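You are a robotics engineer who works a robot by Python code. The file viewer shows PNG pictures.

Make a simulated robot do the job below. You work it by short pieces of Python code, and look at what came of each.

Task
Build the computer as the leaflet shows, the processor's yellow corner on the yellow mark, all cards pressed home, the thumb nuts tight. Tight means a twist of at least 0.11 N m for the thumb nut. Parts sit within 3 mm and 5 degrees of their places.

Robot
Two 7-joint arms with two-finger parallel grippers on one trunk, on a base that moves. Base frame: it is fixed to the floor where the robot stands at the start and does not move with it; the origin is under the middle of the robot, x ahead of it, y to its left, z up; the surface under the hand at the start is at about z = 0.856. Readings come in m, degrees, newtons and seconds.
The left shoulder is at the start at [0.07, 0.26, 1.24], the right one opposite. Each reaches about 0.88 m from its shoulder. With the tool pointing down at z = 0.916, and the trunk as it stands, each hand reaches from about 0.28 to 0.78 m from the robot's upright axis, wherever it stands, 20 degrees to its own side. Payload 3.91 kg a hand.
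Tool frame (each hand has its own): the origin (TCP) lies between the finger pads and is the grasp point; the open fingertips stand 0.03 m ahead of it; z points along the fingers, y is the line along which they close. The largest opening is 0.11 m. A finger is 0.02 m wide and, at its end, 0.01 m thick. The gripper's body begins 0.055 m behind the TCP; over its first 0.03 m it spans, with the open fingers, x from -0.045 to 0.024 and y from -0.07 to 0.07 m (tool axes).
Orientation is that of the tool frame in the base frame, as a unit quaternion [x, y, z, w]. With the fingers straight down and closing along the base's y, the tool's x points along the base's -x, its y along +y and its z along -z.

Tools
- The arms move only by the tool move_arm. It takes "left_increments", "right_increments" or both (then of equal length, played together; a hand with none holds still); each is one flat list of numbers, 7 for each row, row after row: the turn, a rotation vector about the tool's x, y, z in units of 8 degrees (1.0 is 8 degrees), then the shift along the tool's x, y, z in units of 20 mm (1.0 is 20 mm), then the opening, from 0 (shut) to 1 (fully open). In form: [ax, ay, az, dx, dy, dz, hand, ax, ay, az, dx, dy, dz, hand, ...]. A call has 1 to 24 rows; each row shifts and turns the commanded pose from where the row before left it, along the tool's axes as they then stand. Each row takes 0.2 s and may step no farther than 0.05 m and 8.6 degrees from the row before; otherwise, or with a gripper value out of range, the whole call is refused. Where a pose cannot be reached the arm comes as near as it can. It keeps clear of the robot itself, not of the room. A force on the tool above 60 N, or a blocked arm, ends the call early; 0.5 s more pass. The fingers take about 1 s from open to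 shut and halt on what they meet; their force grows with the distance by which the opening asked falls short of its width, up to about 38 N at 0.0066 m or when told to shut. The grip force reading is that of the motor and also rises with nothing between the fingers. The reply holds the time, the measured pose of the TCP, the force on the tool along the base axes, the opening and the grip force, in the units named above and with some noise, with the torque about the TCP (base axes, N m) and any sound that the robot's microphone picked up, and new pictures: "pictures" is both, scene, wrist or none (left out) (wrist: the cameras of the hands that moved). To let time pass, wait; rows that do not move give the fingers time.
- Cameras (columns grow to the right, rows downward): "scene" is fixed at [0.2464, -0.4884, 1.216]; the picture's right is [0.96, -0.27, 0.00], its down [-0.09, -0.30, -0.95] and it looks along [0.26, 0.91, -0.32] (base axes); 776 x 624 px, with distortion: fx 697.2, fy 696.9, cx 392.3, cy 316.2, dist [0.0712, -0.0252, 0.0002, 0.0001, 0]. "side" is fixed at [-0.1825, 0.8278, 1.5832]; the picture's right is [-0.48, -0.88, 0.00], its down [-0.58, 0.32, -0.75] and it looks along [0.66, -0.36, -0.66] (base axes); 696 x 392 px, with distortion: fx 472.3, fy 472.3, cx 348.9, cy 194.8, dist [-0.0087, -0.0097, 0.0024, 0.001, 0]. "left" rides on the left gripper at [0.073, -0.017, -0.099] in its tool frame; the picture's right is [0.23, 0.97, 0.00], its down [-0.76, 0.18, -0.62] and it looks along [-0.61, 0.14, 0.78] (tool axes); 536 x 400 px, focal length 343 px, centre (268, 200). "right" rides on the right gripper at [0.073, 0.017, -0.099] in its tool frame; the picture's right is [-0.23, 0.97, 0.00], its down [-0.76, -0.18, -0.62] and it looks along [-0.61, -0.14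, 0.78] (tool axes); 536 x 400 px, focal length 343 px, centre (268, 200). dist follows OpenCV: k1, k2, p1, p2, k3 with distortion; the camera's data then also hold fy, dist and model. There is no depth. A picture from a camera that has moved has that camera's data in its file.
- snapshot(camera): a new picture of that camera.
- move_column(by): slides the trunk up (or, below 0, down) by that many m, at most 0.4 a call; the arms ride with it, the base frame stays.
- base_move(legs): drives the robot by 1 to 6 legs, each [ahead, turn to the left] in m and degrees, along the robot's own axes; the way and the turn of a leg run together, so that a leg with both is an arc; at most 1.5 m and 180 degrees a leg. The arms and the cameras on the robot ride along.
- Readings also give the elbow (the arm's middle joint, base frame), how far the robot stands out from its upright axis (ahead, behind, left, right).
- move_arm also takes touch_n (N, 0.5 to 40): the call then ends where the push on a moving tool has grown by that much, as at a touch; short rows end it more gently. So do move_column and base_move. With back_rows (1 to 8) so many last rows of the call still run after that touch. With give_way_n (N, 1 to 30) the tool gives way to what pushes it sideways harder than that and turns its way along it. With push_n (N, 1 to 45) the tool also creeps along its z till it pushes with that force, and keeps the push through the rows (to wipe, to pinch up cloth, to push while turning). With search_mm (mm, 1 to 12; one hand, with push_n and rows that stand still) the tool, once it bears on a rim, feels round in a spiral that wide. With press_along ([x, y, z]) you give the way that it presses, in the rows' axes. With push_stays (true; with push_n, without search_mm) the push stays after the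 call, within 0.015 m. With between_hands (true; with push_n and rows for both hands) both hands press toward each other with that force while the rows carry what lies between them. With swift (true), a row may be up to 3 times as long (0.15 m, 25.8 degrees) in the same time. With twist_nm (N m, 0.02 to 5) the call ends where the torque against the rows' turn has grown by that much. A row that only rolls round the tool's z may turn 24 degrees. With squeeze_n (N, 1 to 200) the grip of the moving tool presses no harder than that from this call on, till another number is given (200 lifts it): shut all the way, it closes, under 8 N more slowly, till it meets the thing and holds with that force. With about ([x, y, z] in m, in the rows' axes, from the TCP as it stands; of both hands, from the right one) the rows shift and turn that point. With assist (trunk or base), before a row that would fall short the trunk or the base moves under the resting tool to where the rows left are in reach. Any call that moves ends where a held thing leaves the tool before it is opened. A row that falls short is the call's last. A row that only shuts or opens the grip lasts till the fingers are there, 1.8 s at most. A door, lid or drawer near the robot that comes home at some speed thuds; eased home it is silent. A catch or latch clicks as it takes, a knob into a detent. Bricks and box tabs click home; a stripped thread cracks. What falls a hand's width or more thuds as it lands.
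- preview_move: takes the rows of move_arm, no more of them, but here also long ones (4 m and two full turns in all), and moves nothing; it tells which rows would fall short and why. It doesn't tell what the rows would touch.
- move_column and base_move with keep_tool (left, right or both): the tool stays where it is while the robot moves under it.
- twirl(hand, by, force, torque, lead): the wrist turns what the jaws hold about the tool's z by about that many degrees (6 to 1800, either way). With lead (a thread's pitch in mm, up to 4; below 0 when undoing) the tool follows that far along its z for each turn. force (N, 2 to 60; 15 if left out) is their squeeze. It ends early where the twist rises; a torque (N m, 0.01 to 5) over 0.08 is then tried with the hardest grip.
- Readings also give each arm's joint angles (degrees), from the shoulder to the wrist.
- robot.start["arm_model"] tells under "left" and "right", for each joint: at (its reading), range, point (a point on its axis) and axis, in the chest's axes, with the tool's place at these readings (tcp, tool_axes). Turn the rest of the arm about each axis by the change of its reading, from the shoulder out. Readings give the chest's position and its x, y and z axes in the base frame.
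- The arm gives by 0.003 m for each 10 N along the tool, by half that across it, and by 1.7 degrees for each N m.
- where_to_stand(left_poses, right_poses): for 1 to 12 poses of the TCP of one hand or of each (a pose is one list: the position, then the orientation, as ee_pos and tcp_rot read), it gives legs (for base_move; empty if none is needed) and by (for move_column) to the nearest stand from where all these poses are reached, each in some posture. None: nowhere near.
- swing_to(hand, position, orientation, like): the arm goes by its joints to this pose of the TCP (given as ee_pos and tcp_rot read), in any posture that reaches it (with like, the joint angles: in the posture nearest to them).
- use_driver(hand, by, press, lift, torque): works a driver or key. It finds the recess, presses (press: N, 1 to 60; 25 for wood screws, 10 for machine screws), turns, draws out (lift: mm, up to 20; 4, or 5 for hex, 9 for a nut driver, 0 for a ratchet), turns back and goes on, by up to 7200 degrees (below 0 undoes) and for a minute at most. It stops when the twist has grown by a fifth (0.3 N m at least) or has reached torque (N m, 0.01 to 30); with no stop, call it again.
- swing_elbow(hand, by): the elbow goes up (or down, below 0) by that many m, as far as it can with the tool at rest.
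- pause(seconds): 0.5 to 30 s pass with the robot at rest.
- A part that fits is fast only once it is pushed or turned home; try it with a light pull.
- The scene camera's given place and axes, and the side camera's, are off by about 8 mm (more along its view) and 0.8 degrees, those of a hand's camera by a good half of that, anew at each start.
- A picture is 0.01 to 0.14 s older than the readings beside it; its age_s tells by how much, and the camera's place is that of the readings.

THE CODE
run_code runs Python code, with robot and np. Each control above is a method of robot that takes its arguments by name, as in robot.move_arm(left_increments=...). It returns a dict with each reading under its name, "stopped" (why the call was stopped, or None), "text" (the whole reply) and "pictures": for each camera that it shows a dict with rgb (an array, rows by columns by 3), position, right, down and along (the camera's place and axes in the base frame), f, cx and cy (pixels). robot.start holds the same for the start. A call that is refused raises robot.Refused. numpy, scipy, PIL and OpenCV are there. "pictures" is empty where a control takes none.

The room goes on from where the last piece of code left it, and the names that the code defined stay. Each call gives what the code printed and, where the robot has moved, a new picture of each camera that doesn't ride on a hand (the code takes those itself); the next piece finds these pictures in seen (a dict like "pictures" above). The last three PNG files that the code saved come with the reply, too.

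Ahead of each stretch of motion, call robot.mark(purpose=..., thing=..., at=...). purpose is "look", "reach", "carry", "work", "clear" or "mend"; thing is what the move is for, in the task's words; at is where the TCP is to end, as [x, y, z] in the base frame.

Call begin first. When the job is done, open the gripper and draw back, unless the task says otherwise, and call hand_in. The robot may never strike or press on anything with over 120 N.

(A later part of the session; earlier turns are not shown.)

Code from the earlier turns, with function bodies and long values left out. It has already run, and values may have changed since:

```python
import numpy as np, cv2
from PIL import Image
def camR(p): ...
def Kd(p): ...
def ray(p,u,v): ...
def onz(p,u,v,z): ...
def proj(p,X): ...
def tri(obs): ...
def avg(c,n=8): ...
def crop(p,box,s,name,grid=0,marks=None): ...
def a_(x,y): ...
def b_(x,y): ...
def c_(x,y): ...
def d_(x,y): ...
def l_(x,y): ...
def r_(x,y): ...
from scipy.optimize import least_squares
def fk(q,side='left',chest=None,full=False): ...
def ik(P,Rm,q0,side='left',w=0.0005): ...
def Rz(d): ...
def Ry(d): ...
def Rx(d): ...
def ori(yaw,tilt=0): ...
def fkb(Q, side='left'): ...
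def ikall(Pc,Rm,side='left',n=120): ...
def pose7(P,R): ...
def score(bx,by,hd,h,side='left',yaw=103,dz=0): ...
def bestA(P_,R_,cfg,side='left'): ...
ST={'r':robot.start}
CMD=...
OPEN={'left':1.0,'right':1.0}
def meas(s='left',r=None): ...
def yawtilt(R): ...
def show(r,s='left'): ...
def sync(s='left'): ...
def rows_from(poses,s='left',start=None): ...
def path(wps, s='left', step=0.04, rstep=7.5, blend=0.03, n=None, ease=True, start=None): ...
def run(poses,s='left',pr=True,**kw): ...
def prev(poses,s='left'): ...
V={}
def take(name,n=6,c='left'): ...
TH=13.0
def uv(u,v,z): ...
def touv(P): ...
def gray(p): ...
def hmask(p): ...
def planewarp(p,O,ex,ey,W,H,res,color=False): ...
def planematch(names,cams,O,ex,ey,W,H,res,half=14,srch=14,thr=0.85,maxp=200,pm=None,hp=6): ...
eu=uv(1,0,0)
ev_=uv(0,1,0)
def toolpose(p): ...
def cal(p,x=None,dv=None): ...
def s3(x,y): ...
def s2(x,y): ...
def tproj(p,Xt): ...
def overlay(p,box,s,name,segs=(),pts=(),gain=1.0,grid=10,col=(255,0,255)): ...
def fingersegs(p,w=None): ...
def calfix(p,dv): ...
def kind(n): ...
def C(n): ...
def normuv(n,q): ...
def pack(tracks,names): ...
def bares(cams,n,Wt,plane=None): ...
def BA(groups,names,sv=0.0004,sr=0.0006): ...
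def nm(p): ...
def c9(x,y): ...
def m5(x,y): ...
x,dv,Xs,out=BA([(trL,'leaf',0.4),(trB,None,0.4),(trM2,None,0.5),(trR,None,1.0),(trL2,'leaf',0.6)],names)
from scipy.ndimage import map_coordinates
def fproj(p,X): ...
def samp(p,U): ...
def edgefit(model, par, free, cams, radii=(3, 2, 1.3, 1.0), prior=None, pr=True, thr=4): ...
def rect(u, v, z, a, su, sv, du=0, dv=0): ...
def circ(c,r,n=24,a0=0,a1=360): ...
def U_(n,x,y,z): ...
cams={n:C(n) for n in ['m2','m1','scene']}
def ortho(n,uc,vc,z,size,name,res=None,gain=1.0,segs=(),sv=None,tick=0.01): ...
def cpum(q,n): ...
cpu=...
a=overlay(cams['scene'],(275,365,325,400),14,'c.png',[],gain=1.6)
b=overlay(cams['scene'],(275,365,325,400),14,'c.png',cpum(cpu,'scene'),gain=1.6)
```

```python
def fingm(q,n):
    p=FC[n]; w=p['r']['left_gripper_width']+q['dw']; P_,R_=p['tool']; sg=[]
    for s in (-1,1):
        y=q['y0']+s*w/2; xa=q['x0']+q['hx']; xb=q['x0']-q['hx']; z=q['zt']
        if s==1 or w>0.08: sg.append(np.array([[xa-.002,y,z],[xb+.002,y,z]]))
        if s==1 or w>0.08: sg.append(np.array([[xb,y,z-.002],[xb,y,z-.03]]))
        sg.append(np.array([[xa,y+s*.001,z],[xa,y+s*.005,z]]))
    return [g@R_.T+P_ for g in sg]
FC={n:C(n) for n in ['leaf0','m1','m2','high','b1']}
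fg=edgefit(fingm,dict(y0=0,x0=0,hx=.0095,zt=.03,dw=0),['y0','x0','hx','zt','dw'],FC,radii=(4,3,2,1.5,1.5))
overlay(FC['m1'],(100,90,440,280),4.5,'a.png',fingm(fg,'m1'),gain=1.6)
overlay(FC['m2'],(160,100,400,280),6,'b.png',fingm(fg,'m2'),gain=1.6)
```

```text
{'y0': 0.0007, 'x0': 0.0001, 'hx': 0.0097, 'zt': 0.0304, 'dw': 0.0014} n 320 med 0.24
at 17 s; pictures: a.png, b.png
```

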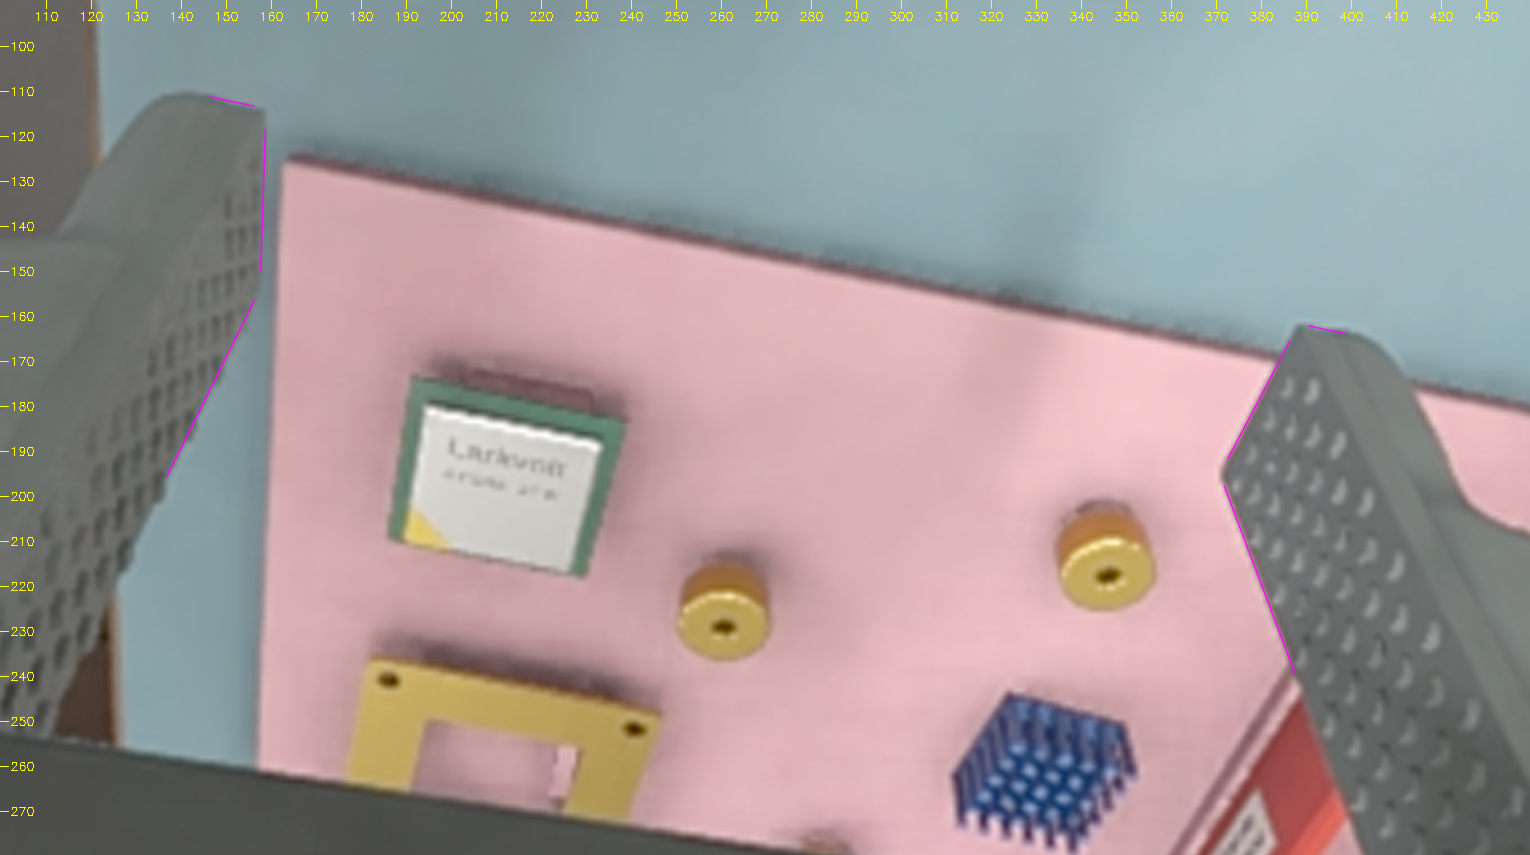

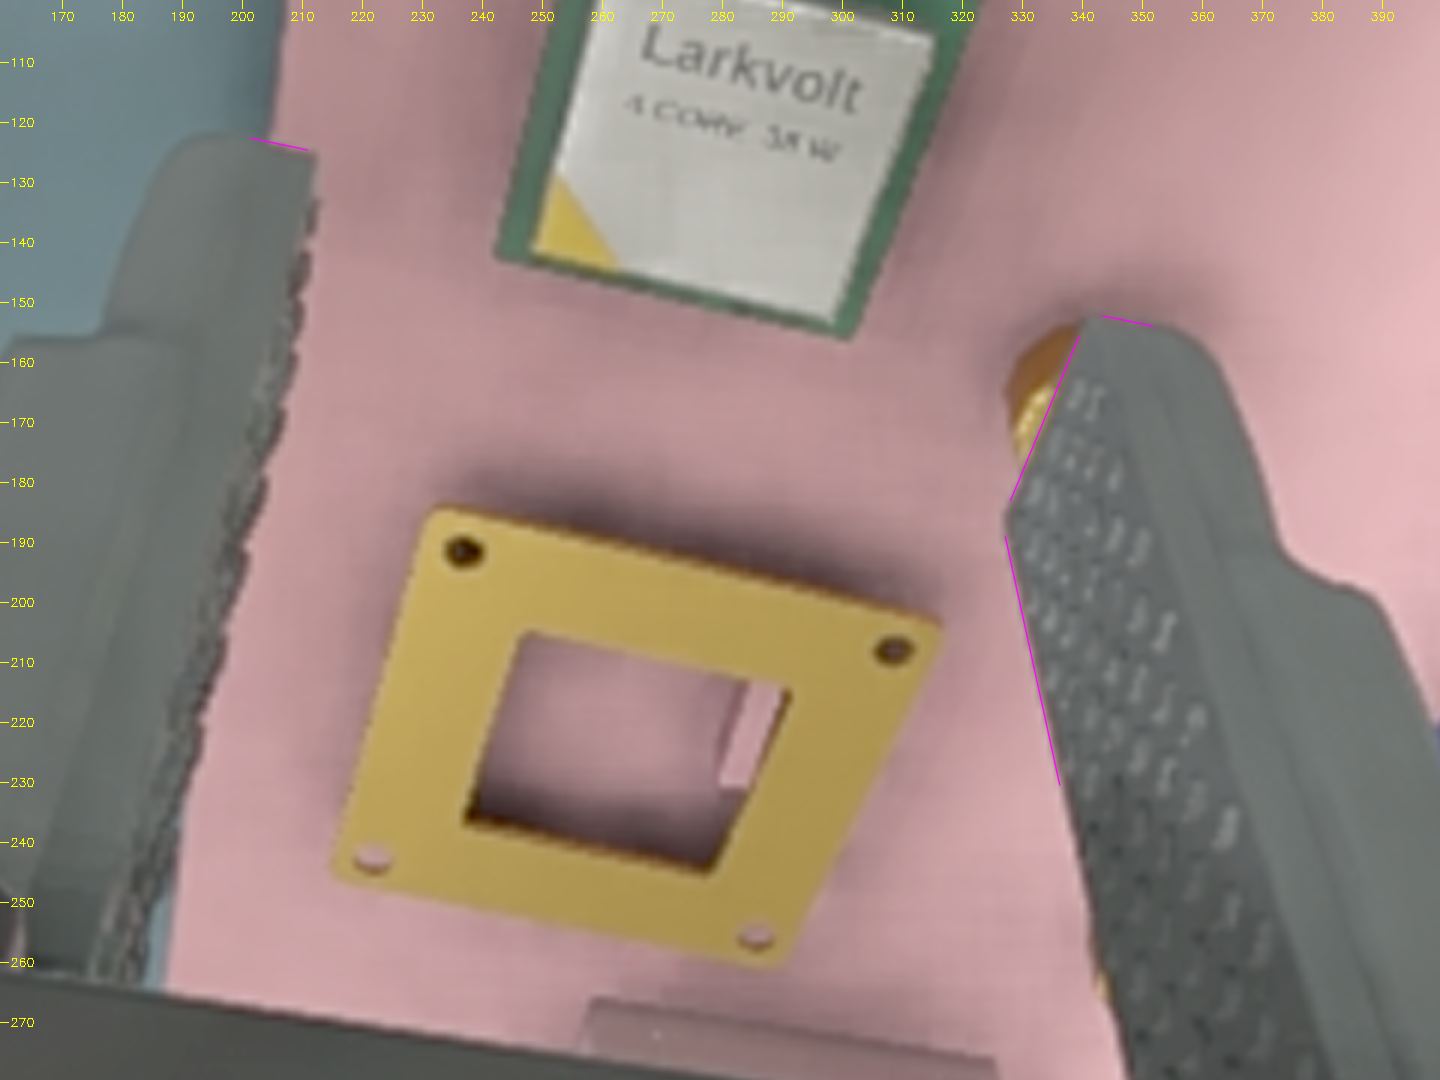

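```python
def here(p):
    P_,R_=toolpose(p); print('tool uv',touv(P_).round(4),yawtilt(R_),'err vs cmd (uv mm)',(touv(P_-CMD['left'][0])*1000).round(1)); return P_,R_
r=run(path([(uv(0.4275,0.2222,0.9025),ori(-79.05),0.0345/0.11)],step=0.02))
p=take('m3',10);here(p)
p=C('m3')
overlay(p,(200,90,360,220),8,'a.png',cpum(dict(u=.4277,v=.2223,a=-2.1,z2=.8665,hl=.003,hp=.0015,s=.0373,b=.031),'m2'),gain=1.5)
q=take('scene_m3',6,'scene');overlay(C('scene_m3'),(260,320,360,410),9,'b.png',fingersegs(p),gain=1.5)
```

```text
t=18.4 stop=None P=[0.3666 0.3134 0.9015] ypr=[-78.72   0.34  -0.13] dP(mm)=[ 0.   0.7 -1. ] F=[0.8, 0.4, -1.1] T=[0.02, -0.02, 0.02] w=0.0351 g=0.0 q=[63.6, 57.7, -107.6, 124.9, -63.1, -33.7, 78.5]
   > left joints allow a turn about the tool's z of: [250.0, -90.0]
tool uv [0.4276 0.2231 0.9029] [-78.78   0.21  -0.15] err vs cmd (uv mm) [0.1 0.9 0.4]
at 18 s; pictures: scene, side, a.png, b.png
```

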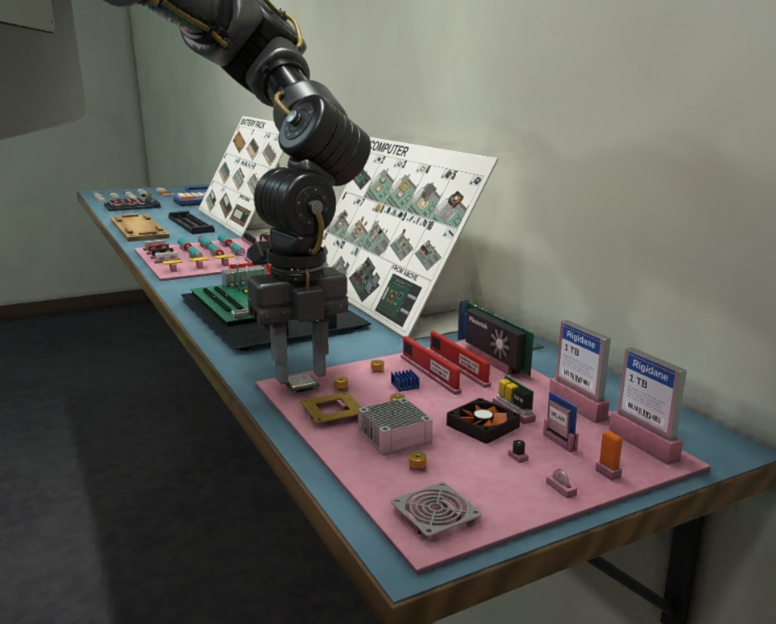

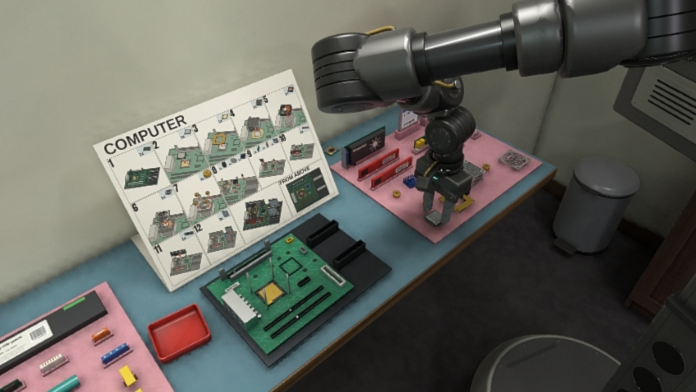

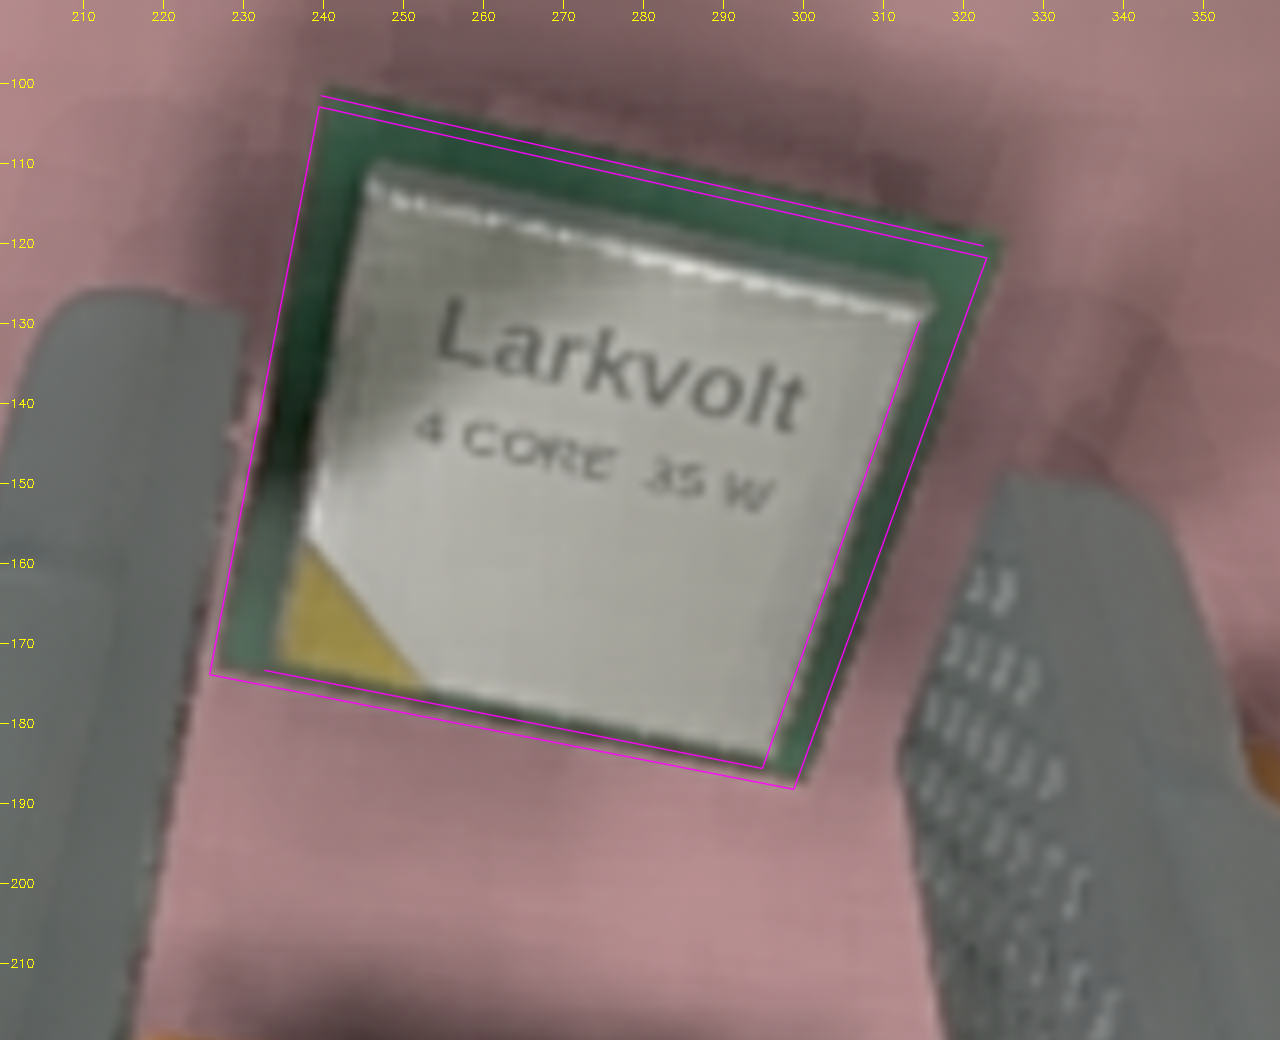

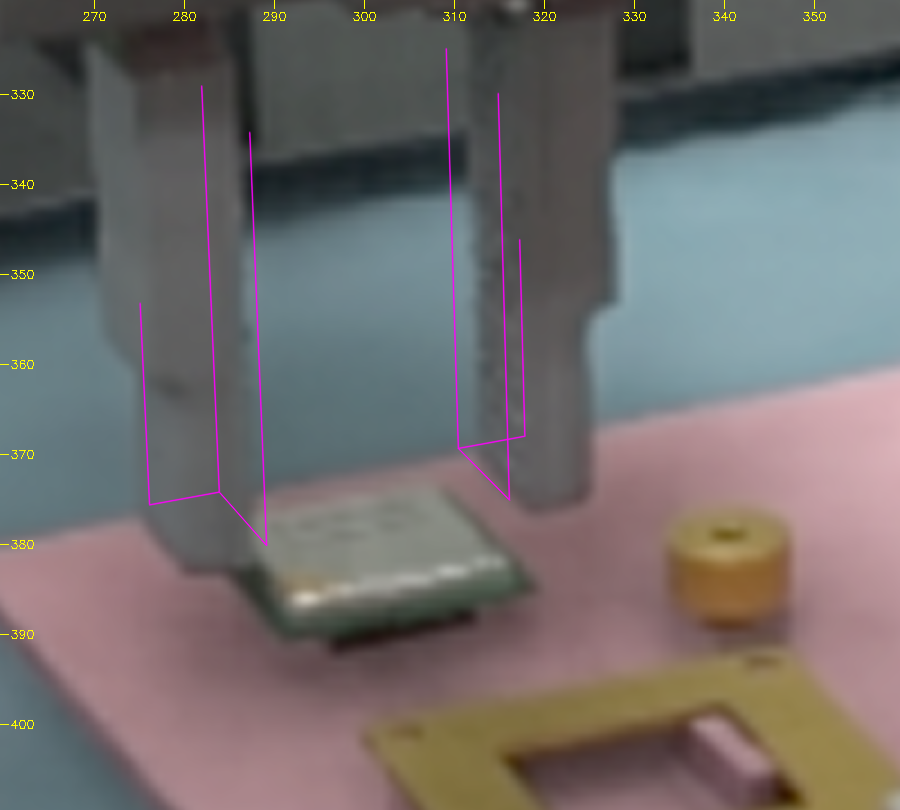

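```python
r=robot.pause(seconds=0.5);ST['r']=r;show(r)
p=take('m3b',10);here(p)
p=C('m3b')
overlay(p,(200,90,360,220),8,'a.png',fingersegs(p),gain=1.5)
```

```text
t=18.9 stop=None P=[0.3664 0.3135 0.9014] ypr=[-78.72   0.34  -0.13] dP(mm)=[-0.2  0.8 -1.1] F=[0.9, 0.4, 0.0] T=[-0.01, 0.01, 0.04] w=0.0351 g=0.0 q=[63.5, 57.7, -107.6, 124.9, -63.1, -33.7, 78.5]
tool uv [0.4274 0.2233 0.9029] [-78.78   0.2   -0.16] err vs cmd (uv mm) [-0.1  1.1  0.4]
at 19 s; pictures: scene, side, a.png
```

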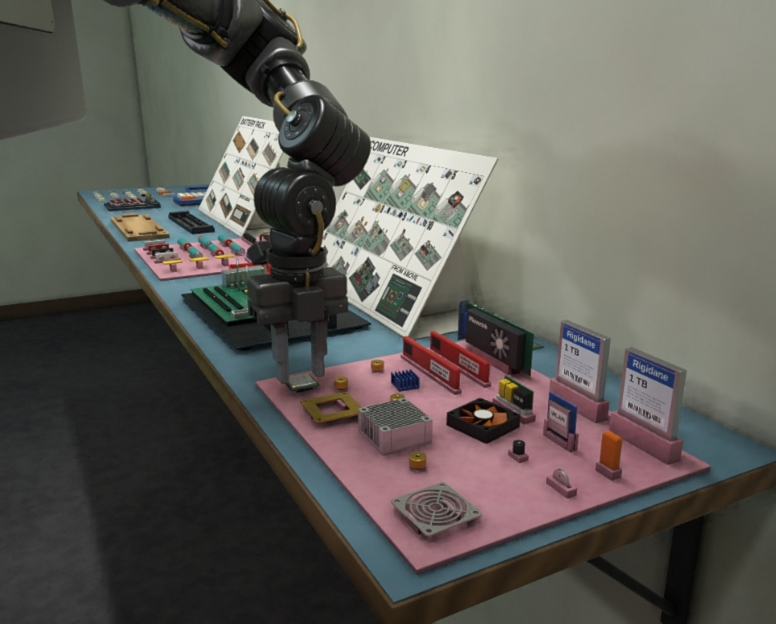

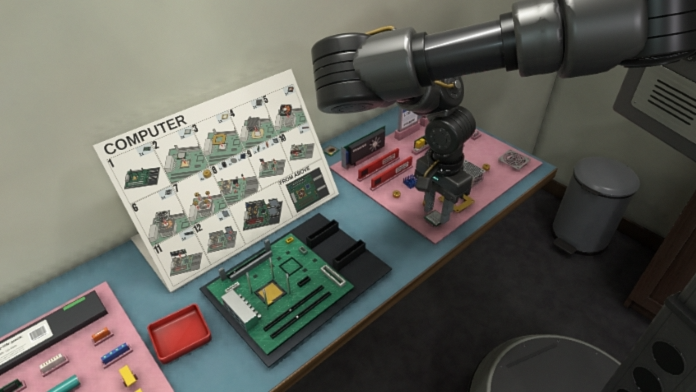

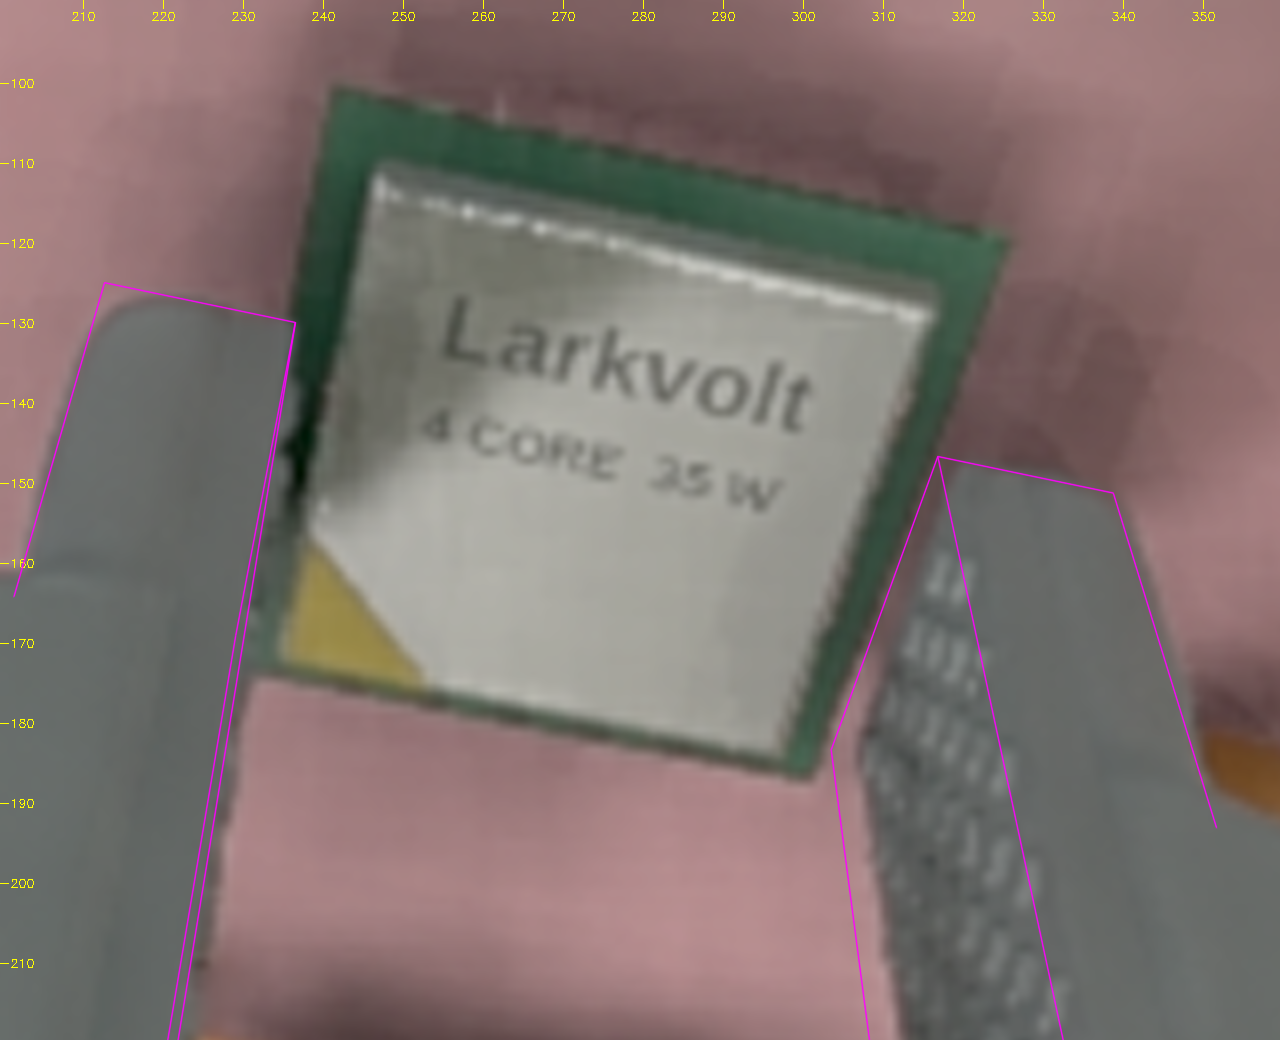

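```python
FY=0.0007
def cpum3(q,n):
    lid=rect(q['u'],q['v'],q['z2'],q['a'],q['b'],q['b']); top=rect(q['u'],q['v'],q['z2']-.003,q['a'],q['s'],q['s']); bot=rect(q['u'],q['v'],q['z2']-.0045,q['a'],q['s'],q['s'])
    return [top[:2],top[1:3],bot[2:4],np.array([top[3],top[3]*.7+top[4]*.3])]
def intool(p,X):
    P_,R_=p['tool']; return ((np.array(X)-P_)@R_*1000).round(2)
for z2 in (0.8655,0.8665,0.8675):
    q=edgefit(cpum3,dict(u=.428,v=.2226,a=-2.1,z2=z2,s=.0375,b=.031),['u','v','a','s'],{'m3b':p},radii=(2,1.5,1,1))
    print(z2,intool(p,uv(q['u'],q['v'],z2)))
```

```text
{'u': 0.4285, 'v': 0.2226, 'a': -1.85, 's': 0.038} n 123 med 0.12
0.8655 [-0.77  1.17 37.39]
{'u': 0.4284, 'v': 0.2231, 'a': -1.85, 's': 0.0377} n 123 med 0.13
0.8665 [-0.22  1.03 36.39]
{'u': 0.4282, 'v': 0.2237, 'a': -1.87, 's': 0.0374} n 124 med 0.14
0.8675 [ 0.34  0.88 35.39]
at 19 s; pictures: none, as the robot has not moved
```

```python
def down(dzs,dxy=(0,0,0),o=None,R=None):
    P_,R_=CMD['left']; P_=P_+np.array(dxy,float); out=[]
    for d in dzs:
        P_=P_+[0,0,-d]; out.append((P_.copy(),R_ if R is None else R,OPEN['left'] if o is None else o))
    return out
def hold(n=1,o=None): return down([0]*n,o=o)
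r=run(down([0.003,0.003]+[0.001]*6,dxy=uv(0.0003,0,0)),touch_n=2.0)
p=take('m4',6);here(p)
overlay(C('m4'),(200,90,360,220),8,'a.png',[],gain=1.5)
```

```text
t=20.4 stop=stopped in row 5 (left hand): the force on the tool changed by as much as was asked; the commanded pose now lies on the row's line, as far along as the tool got P=[0.3664 0.3118 0.8955] ypr=[-78.72   0.34  -0.13] dP(mm)=[-0.5 -0.9  5. ] F=[0.3, 0.4, 0.8] T=[0.02, -0.03, 0.01] w=0.0351 g=0.0 q=[62.6, 57.3, -107.5, 123.8, -62.1, -34.0, 77.4]
   > left joints allow a turn about the tool's z of: [250.0, -90.0]
   > stopped in row 5 (left hand): the force on the tool changed by as much as was asked; the commanded pose now lies on the row's line, as far along as the tool got
tool uv [0.4275 0.2218 0.8958] [-78.71   0.16  -0.14] err vs cmd (uv mm) [0.4 0.4 0.3]
at 20 s; pictures: scene, side, a.png
```

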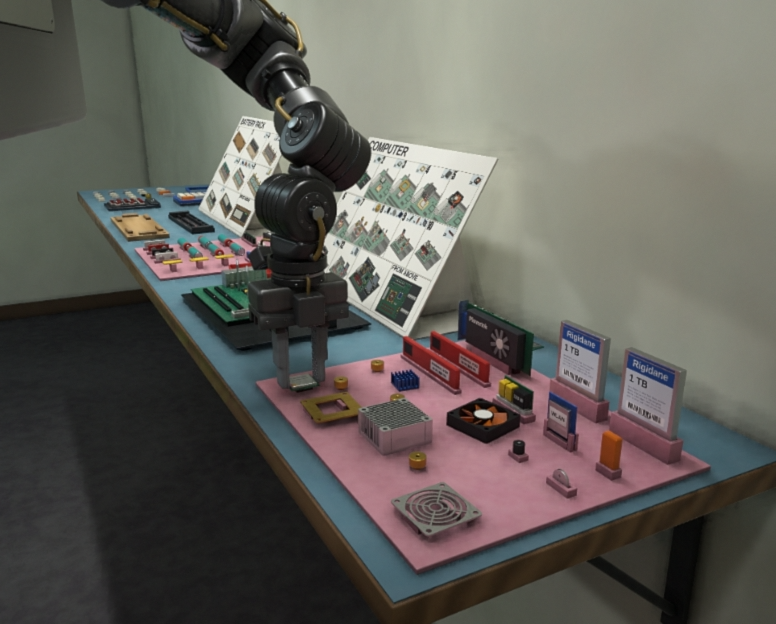

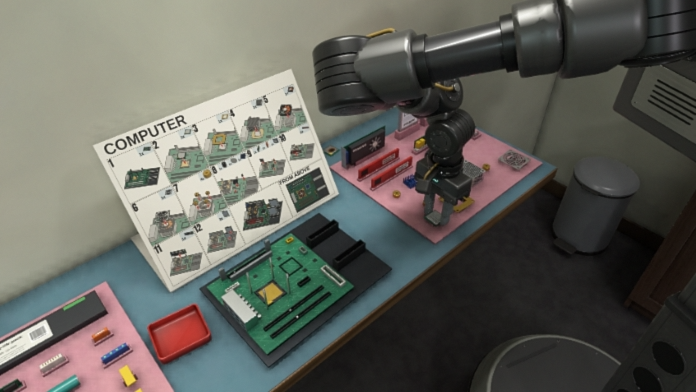

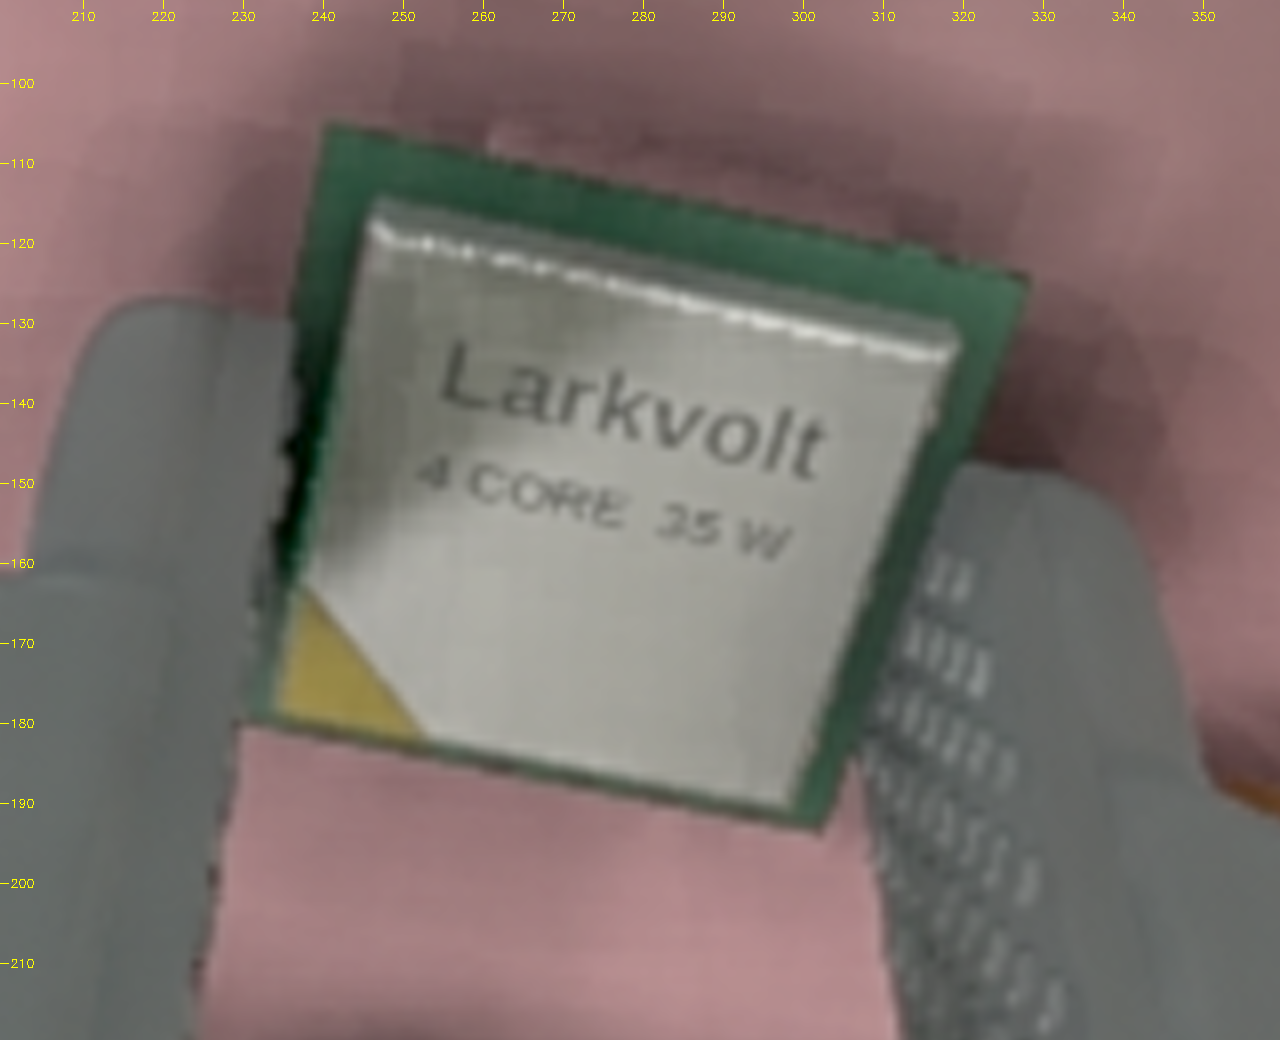

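```python
p=C('m4')
def cpum4(q,n):
    top=rect(q['u'],q['v'],q['z1'],q['a'],q['s'],q['s']); bot=rect(q['u'],q['v'],q['z1']-.0015,q['a'],q['s'],q['s'])
    L=lambda a,b,t0,t1: np.array([a+(b-a)*t0,a+(b-a)*t1])
    return [L(top[0],top[1],.15,1),L(top[1],top[2],.75,1),L(top[1],top[2],0,.15),bot[2:4],L(top[3],top[4],0,.25)]
for z1 in (0.8635,0.8645,0.8655):
    q=edgefit(cpum4,dict(u=.428,v=.2226,a=-1.9,z1=z1,s=.0375),['u','v','a','s'],{'m4':p},radii=(3,2,1.5,1,1))
    print(z1,intool(p,uv(q['u'],q['v'],z1)))
q=take('scene_m4',8,'scene');overlay(C('scene_m4'),(265,345,345,405),14,'b.png',fingersegs(p),gain=1.5)
crop(V['scene_m4'],(265,345,345,405),14,'a.png',10)
```

```text
{'u': 0.4283, 'v': 0.2228, 'a': -1.68, 's': 0.0374} n 94 med 0.12
0.8635 [ 0.97  0.79 32.26]
{'u': 0.4281, 'v': 0.2234, 'a': -1.7, 's': 0.0372} n 94 med 0.12
0.8645 [ 1.54  0.63 31.26]
{'u': 0.428, 'v': 0.224, 'a': -1.69, 's': 0.0369} n 94 med 0.12
0.8655 [ 2.12  0.48 30.27]
at 20 s; pictures: b.png, a.png
```

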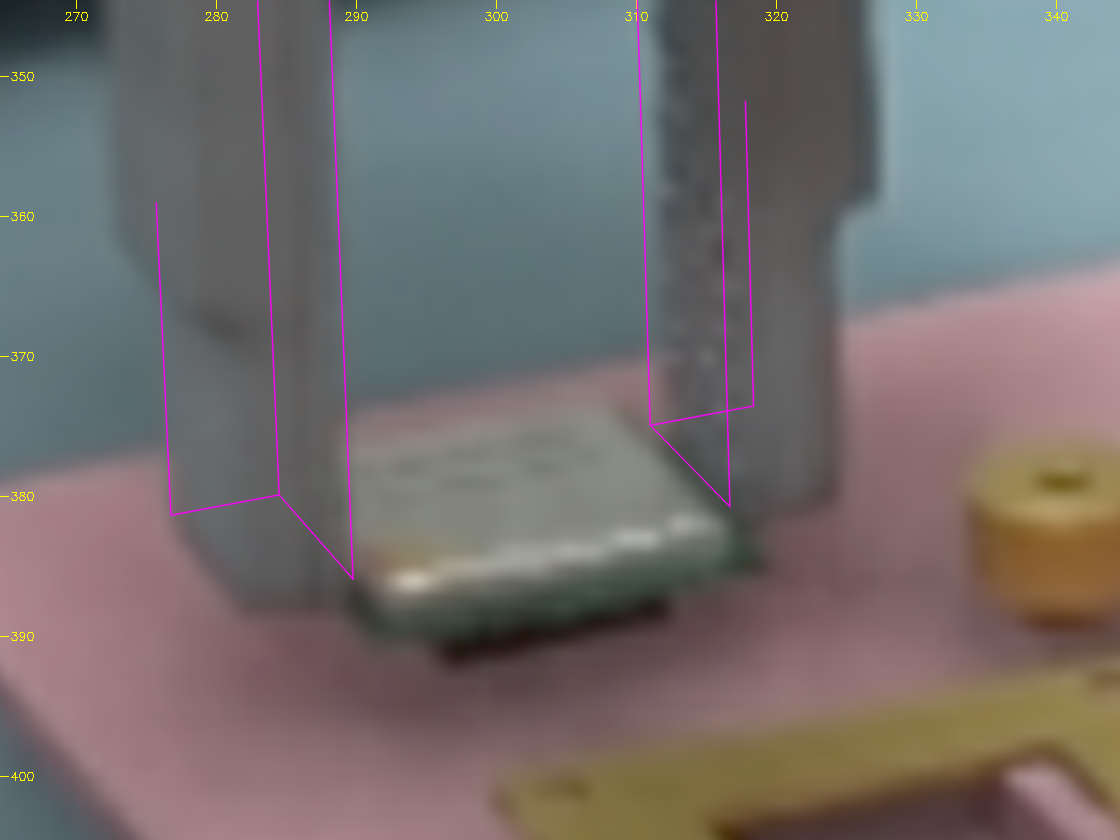

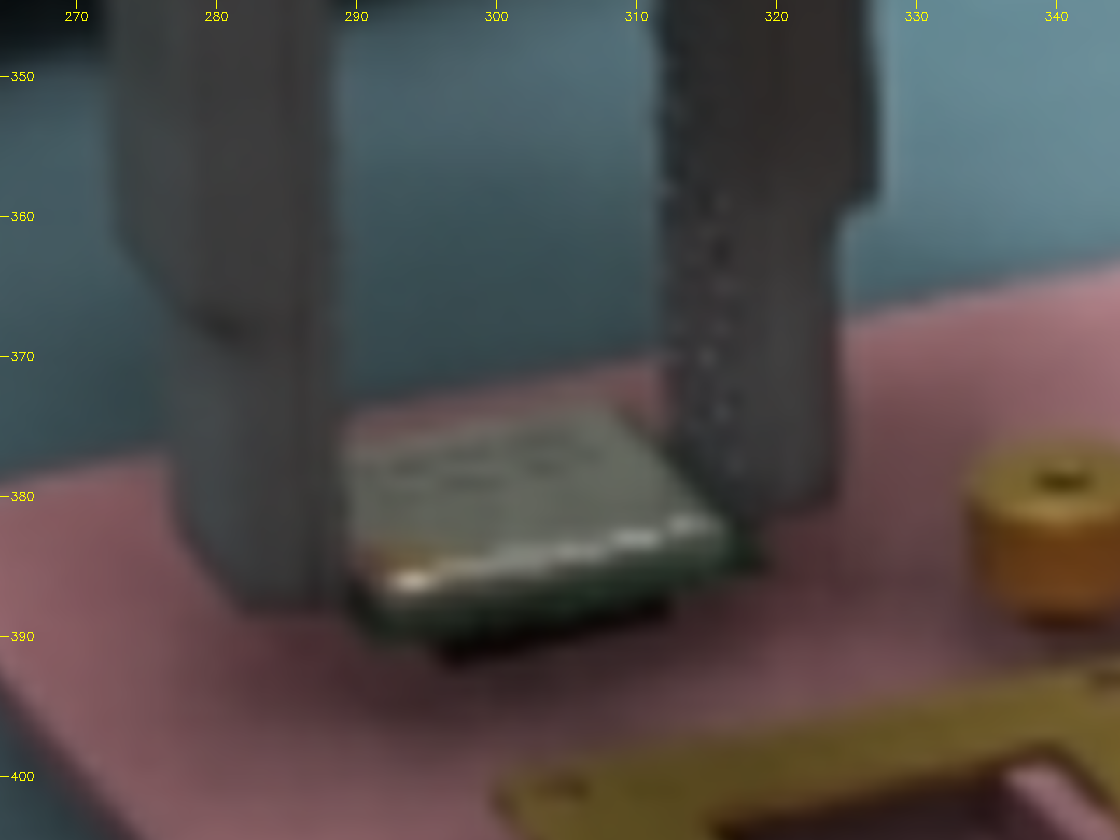

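```python
sync(); P_,R_=CMD['left']; CMD['left']=(P_,ori(-79.05))
r=run(hold(1,0.0),squeeze_n=12)
robot.mark(purpose="carry",thing="processor",at=uv(0.4985,0.605,0.903).tolist())
r=run(down([-0.004,-0.012,-0.014,0]))
p=take('m5',8);here(p)
overlay(C('m5'),(200,90,360,220),8,'a.png',[],gain=1.5)
q=take('scene_m5',8,'scene');overlay(C('scene_m5'),(265,320,345,405),12,'b.png',[],gain=1.5)
```

```text
t=21.2 stop=None P=[0.3665 0.3118 0.8955] ypr=[-7.872e+01  2.500e-01 -6.000e-02] dP(mm)=[0.1 0.  0. ] F=[-0.2, 0.3, 0.9] T=[-0.01, -0.02, -0.02] w=0.0304 g=10.9 q=[62.6, 57.3, -107.5, 123.7, -62.1, -34.0, 77.3]
   > left joints allow a turn about the tool's z of: [250.0, -90.0]
t=22.3 stop=None P=[0.3669 0.3124 0.9255] ypr=[-7.872e+01  2.500e-01 -6.000e-02] dP(mm)=[0.5 0.6 0. ] F=[0.3, 0.2, -0.2] T=[0.01, -0.02, -0.01] w=0.0303 g=9.9 q=[66.5, 58.6, -106.6, 128.8, -67.4, -32.0, 82.7]
   > left joints allow a turn about the tool's z of: [250.0, -90.0]
tool uv [0.4291 0.2225 0.9255] [-7.882e+01  2.200e-01 -7.000e-02] err vs cmd (uv mm) [2.  1.1 0. ]
at 22 s; pictures: scene, side, a.png, b.png
```

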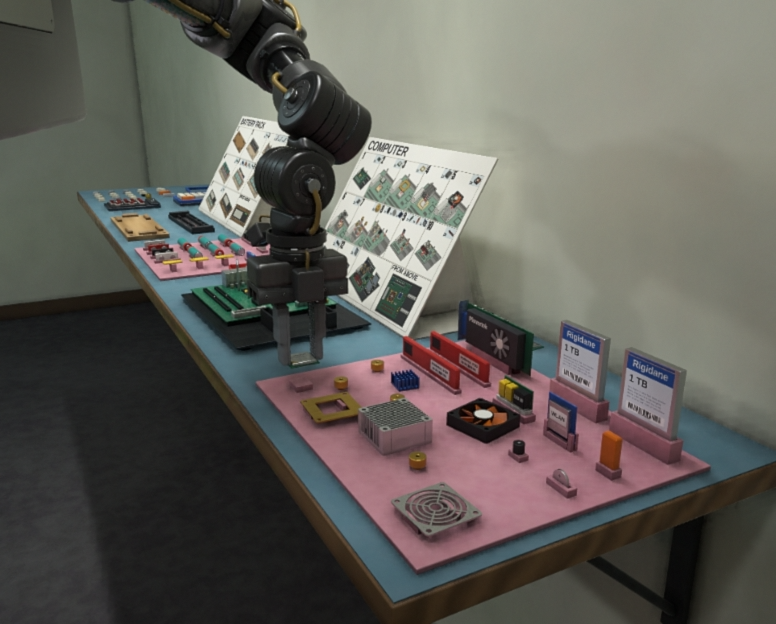

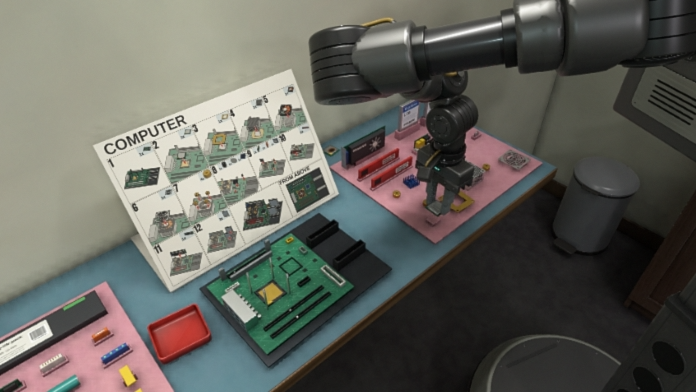

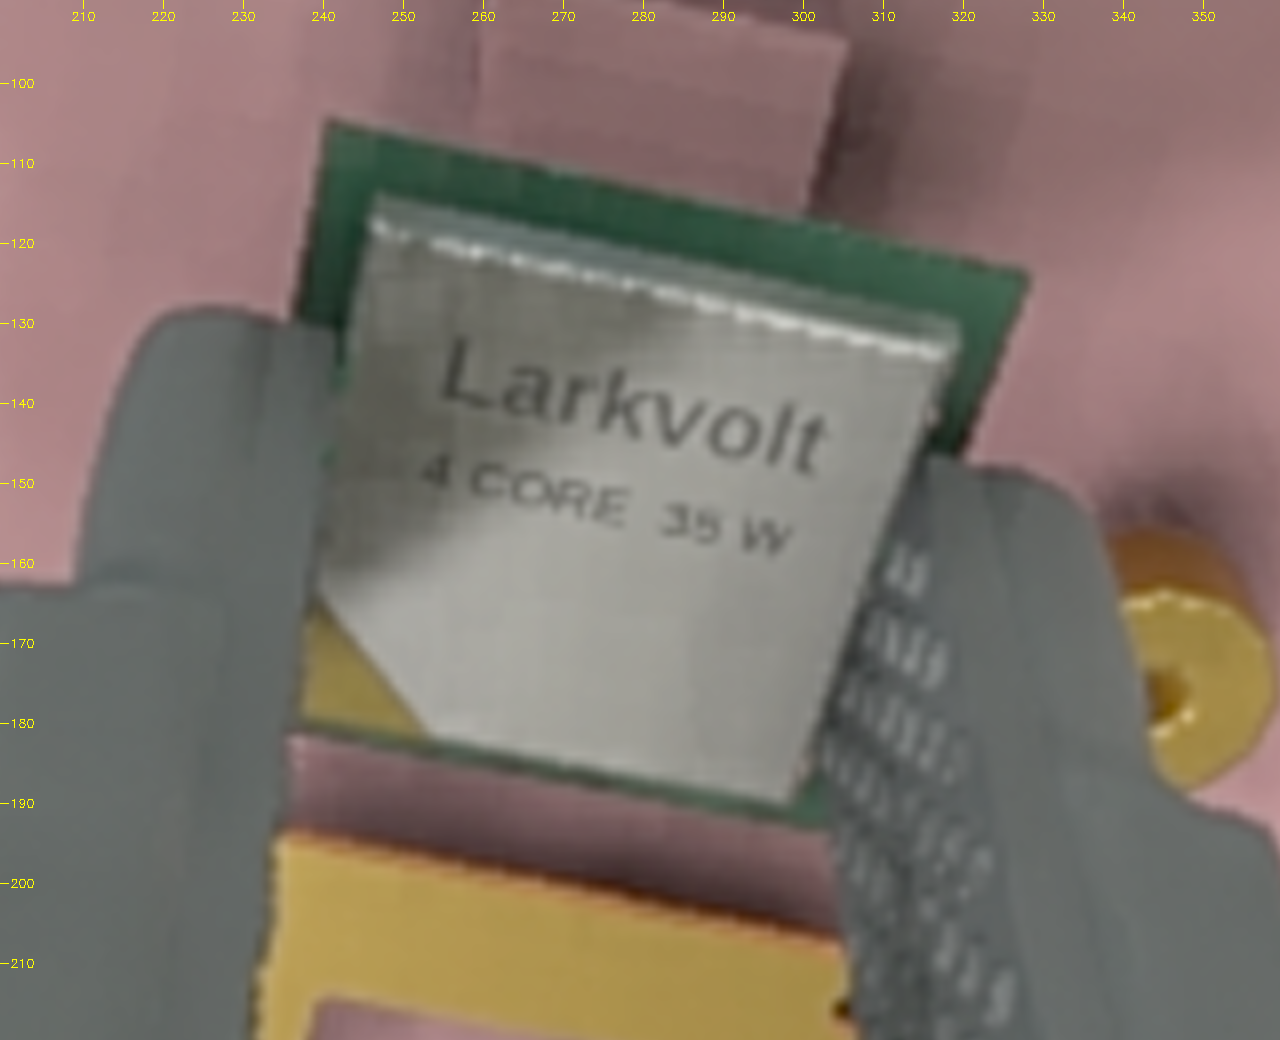

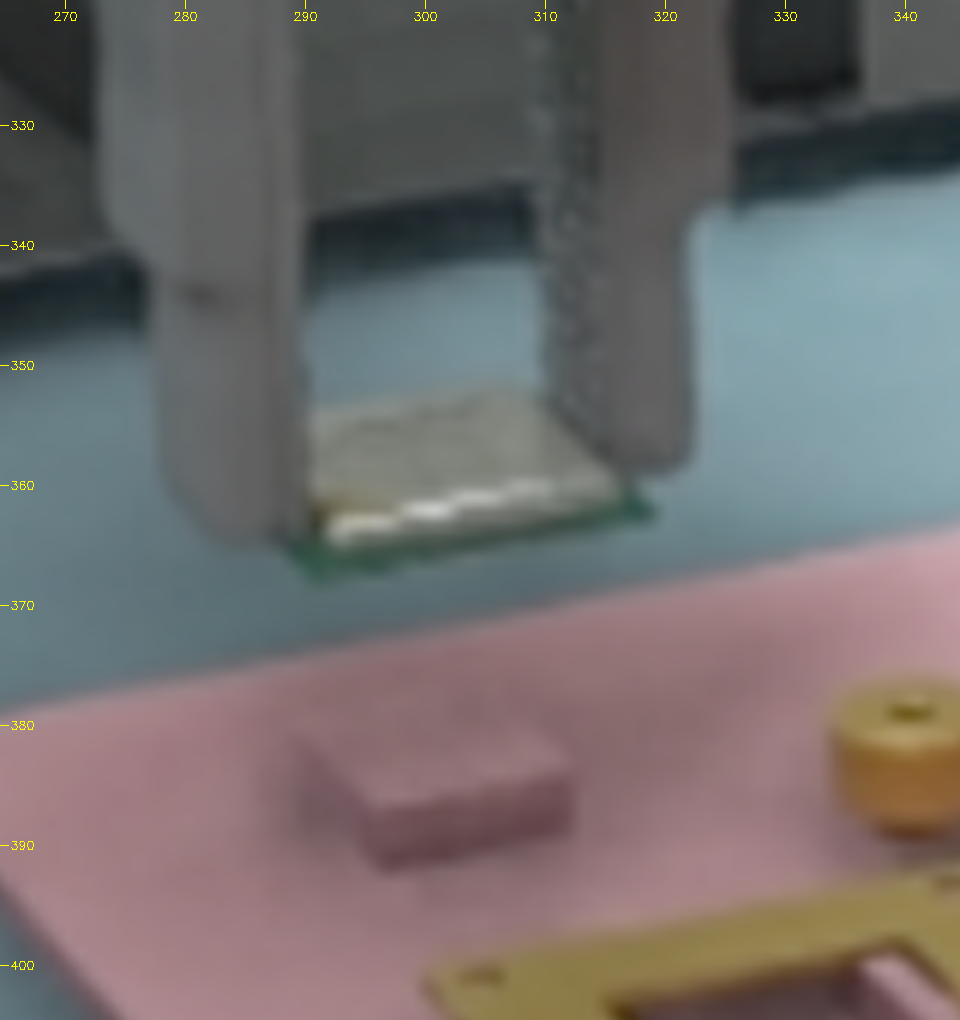

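```python
ps=path([(uv(0.455,0.33,0.97),ori(-100),None),(uv(0.4985,0.605,0.975),ori(-165.2),None)],step=0.045,blend=0.1)
ps+=[ps[-1]]
r=run(ps)
p=take('b2',12);here(p)
crop(p,(0,0,536,310),3,'a.png',20)
q=take('scene_b2',8,'scene');overlay(C('scene_b2'),(190,190,350,330),7,'b.png',fingersegs(C('b2')),gain=1.5)
```

```text
t=25.4 stop=None P=[0.3501 0.7029 0.9741] ypr=[-165.05    0.27   -0.31] dP(mm)=[ 0.5  1.3 -0.9] F=[-0.7, 0.0, -1.1] T=[-0.02, 0.03, -0.02] w=0.0303 g=10.1 q=[63.4, 95.1, -97.8, 81.5, -56.2, 6.8, -80.6]
   > left joints allow a turn about the tool's z of: [90.0, -250.0]
tool uv [0.4998 0.6081 0.9752] [-1.6498e+02  1.1000e-01 -2.7000e-01] err vs cmd (uv mm) [1.3 3.1 0.2]
at 25 s; pictures: scene, side, a.png, b.png
```

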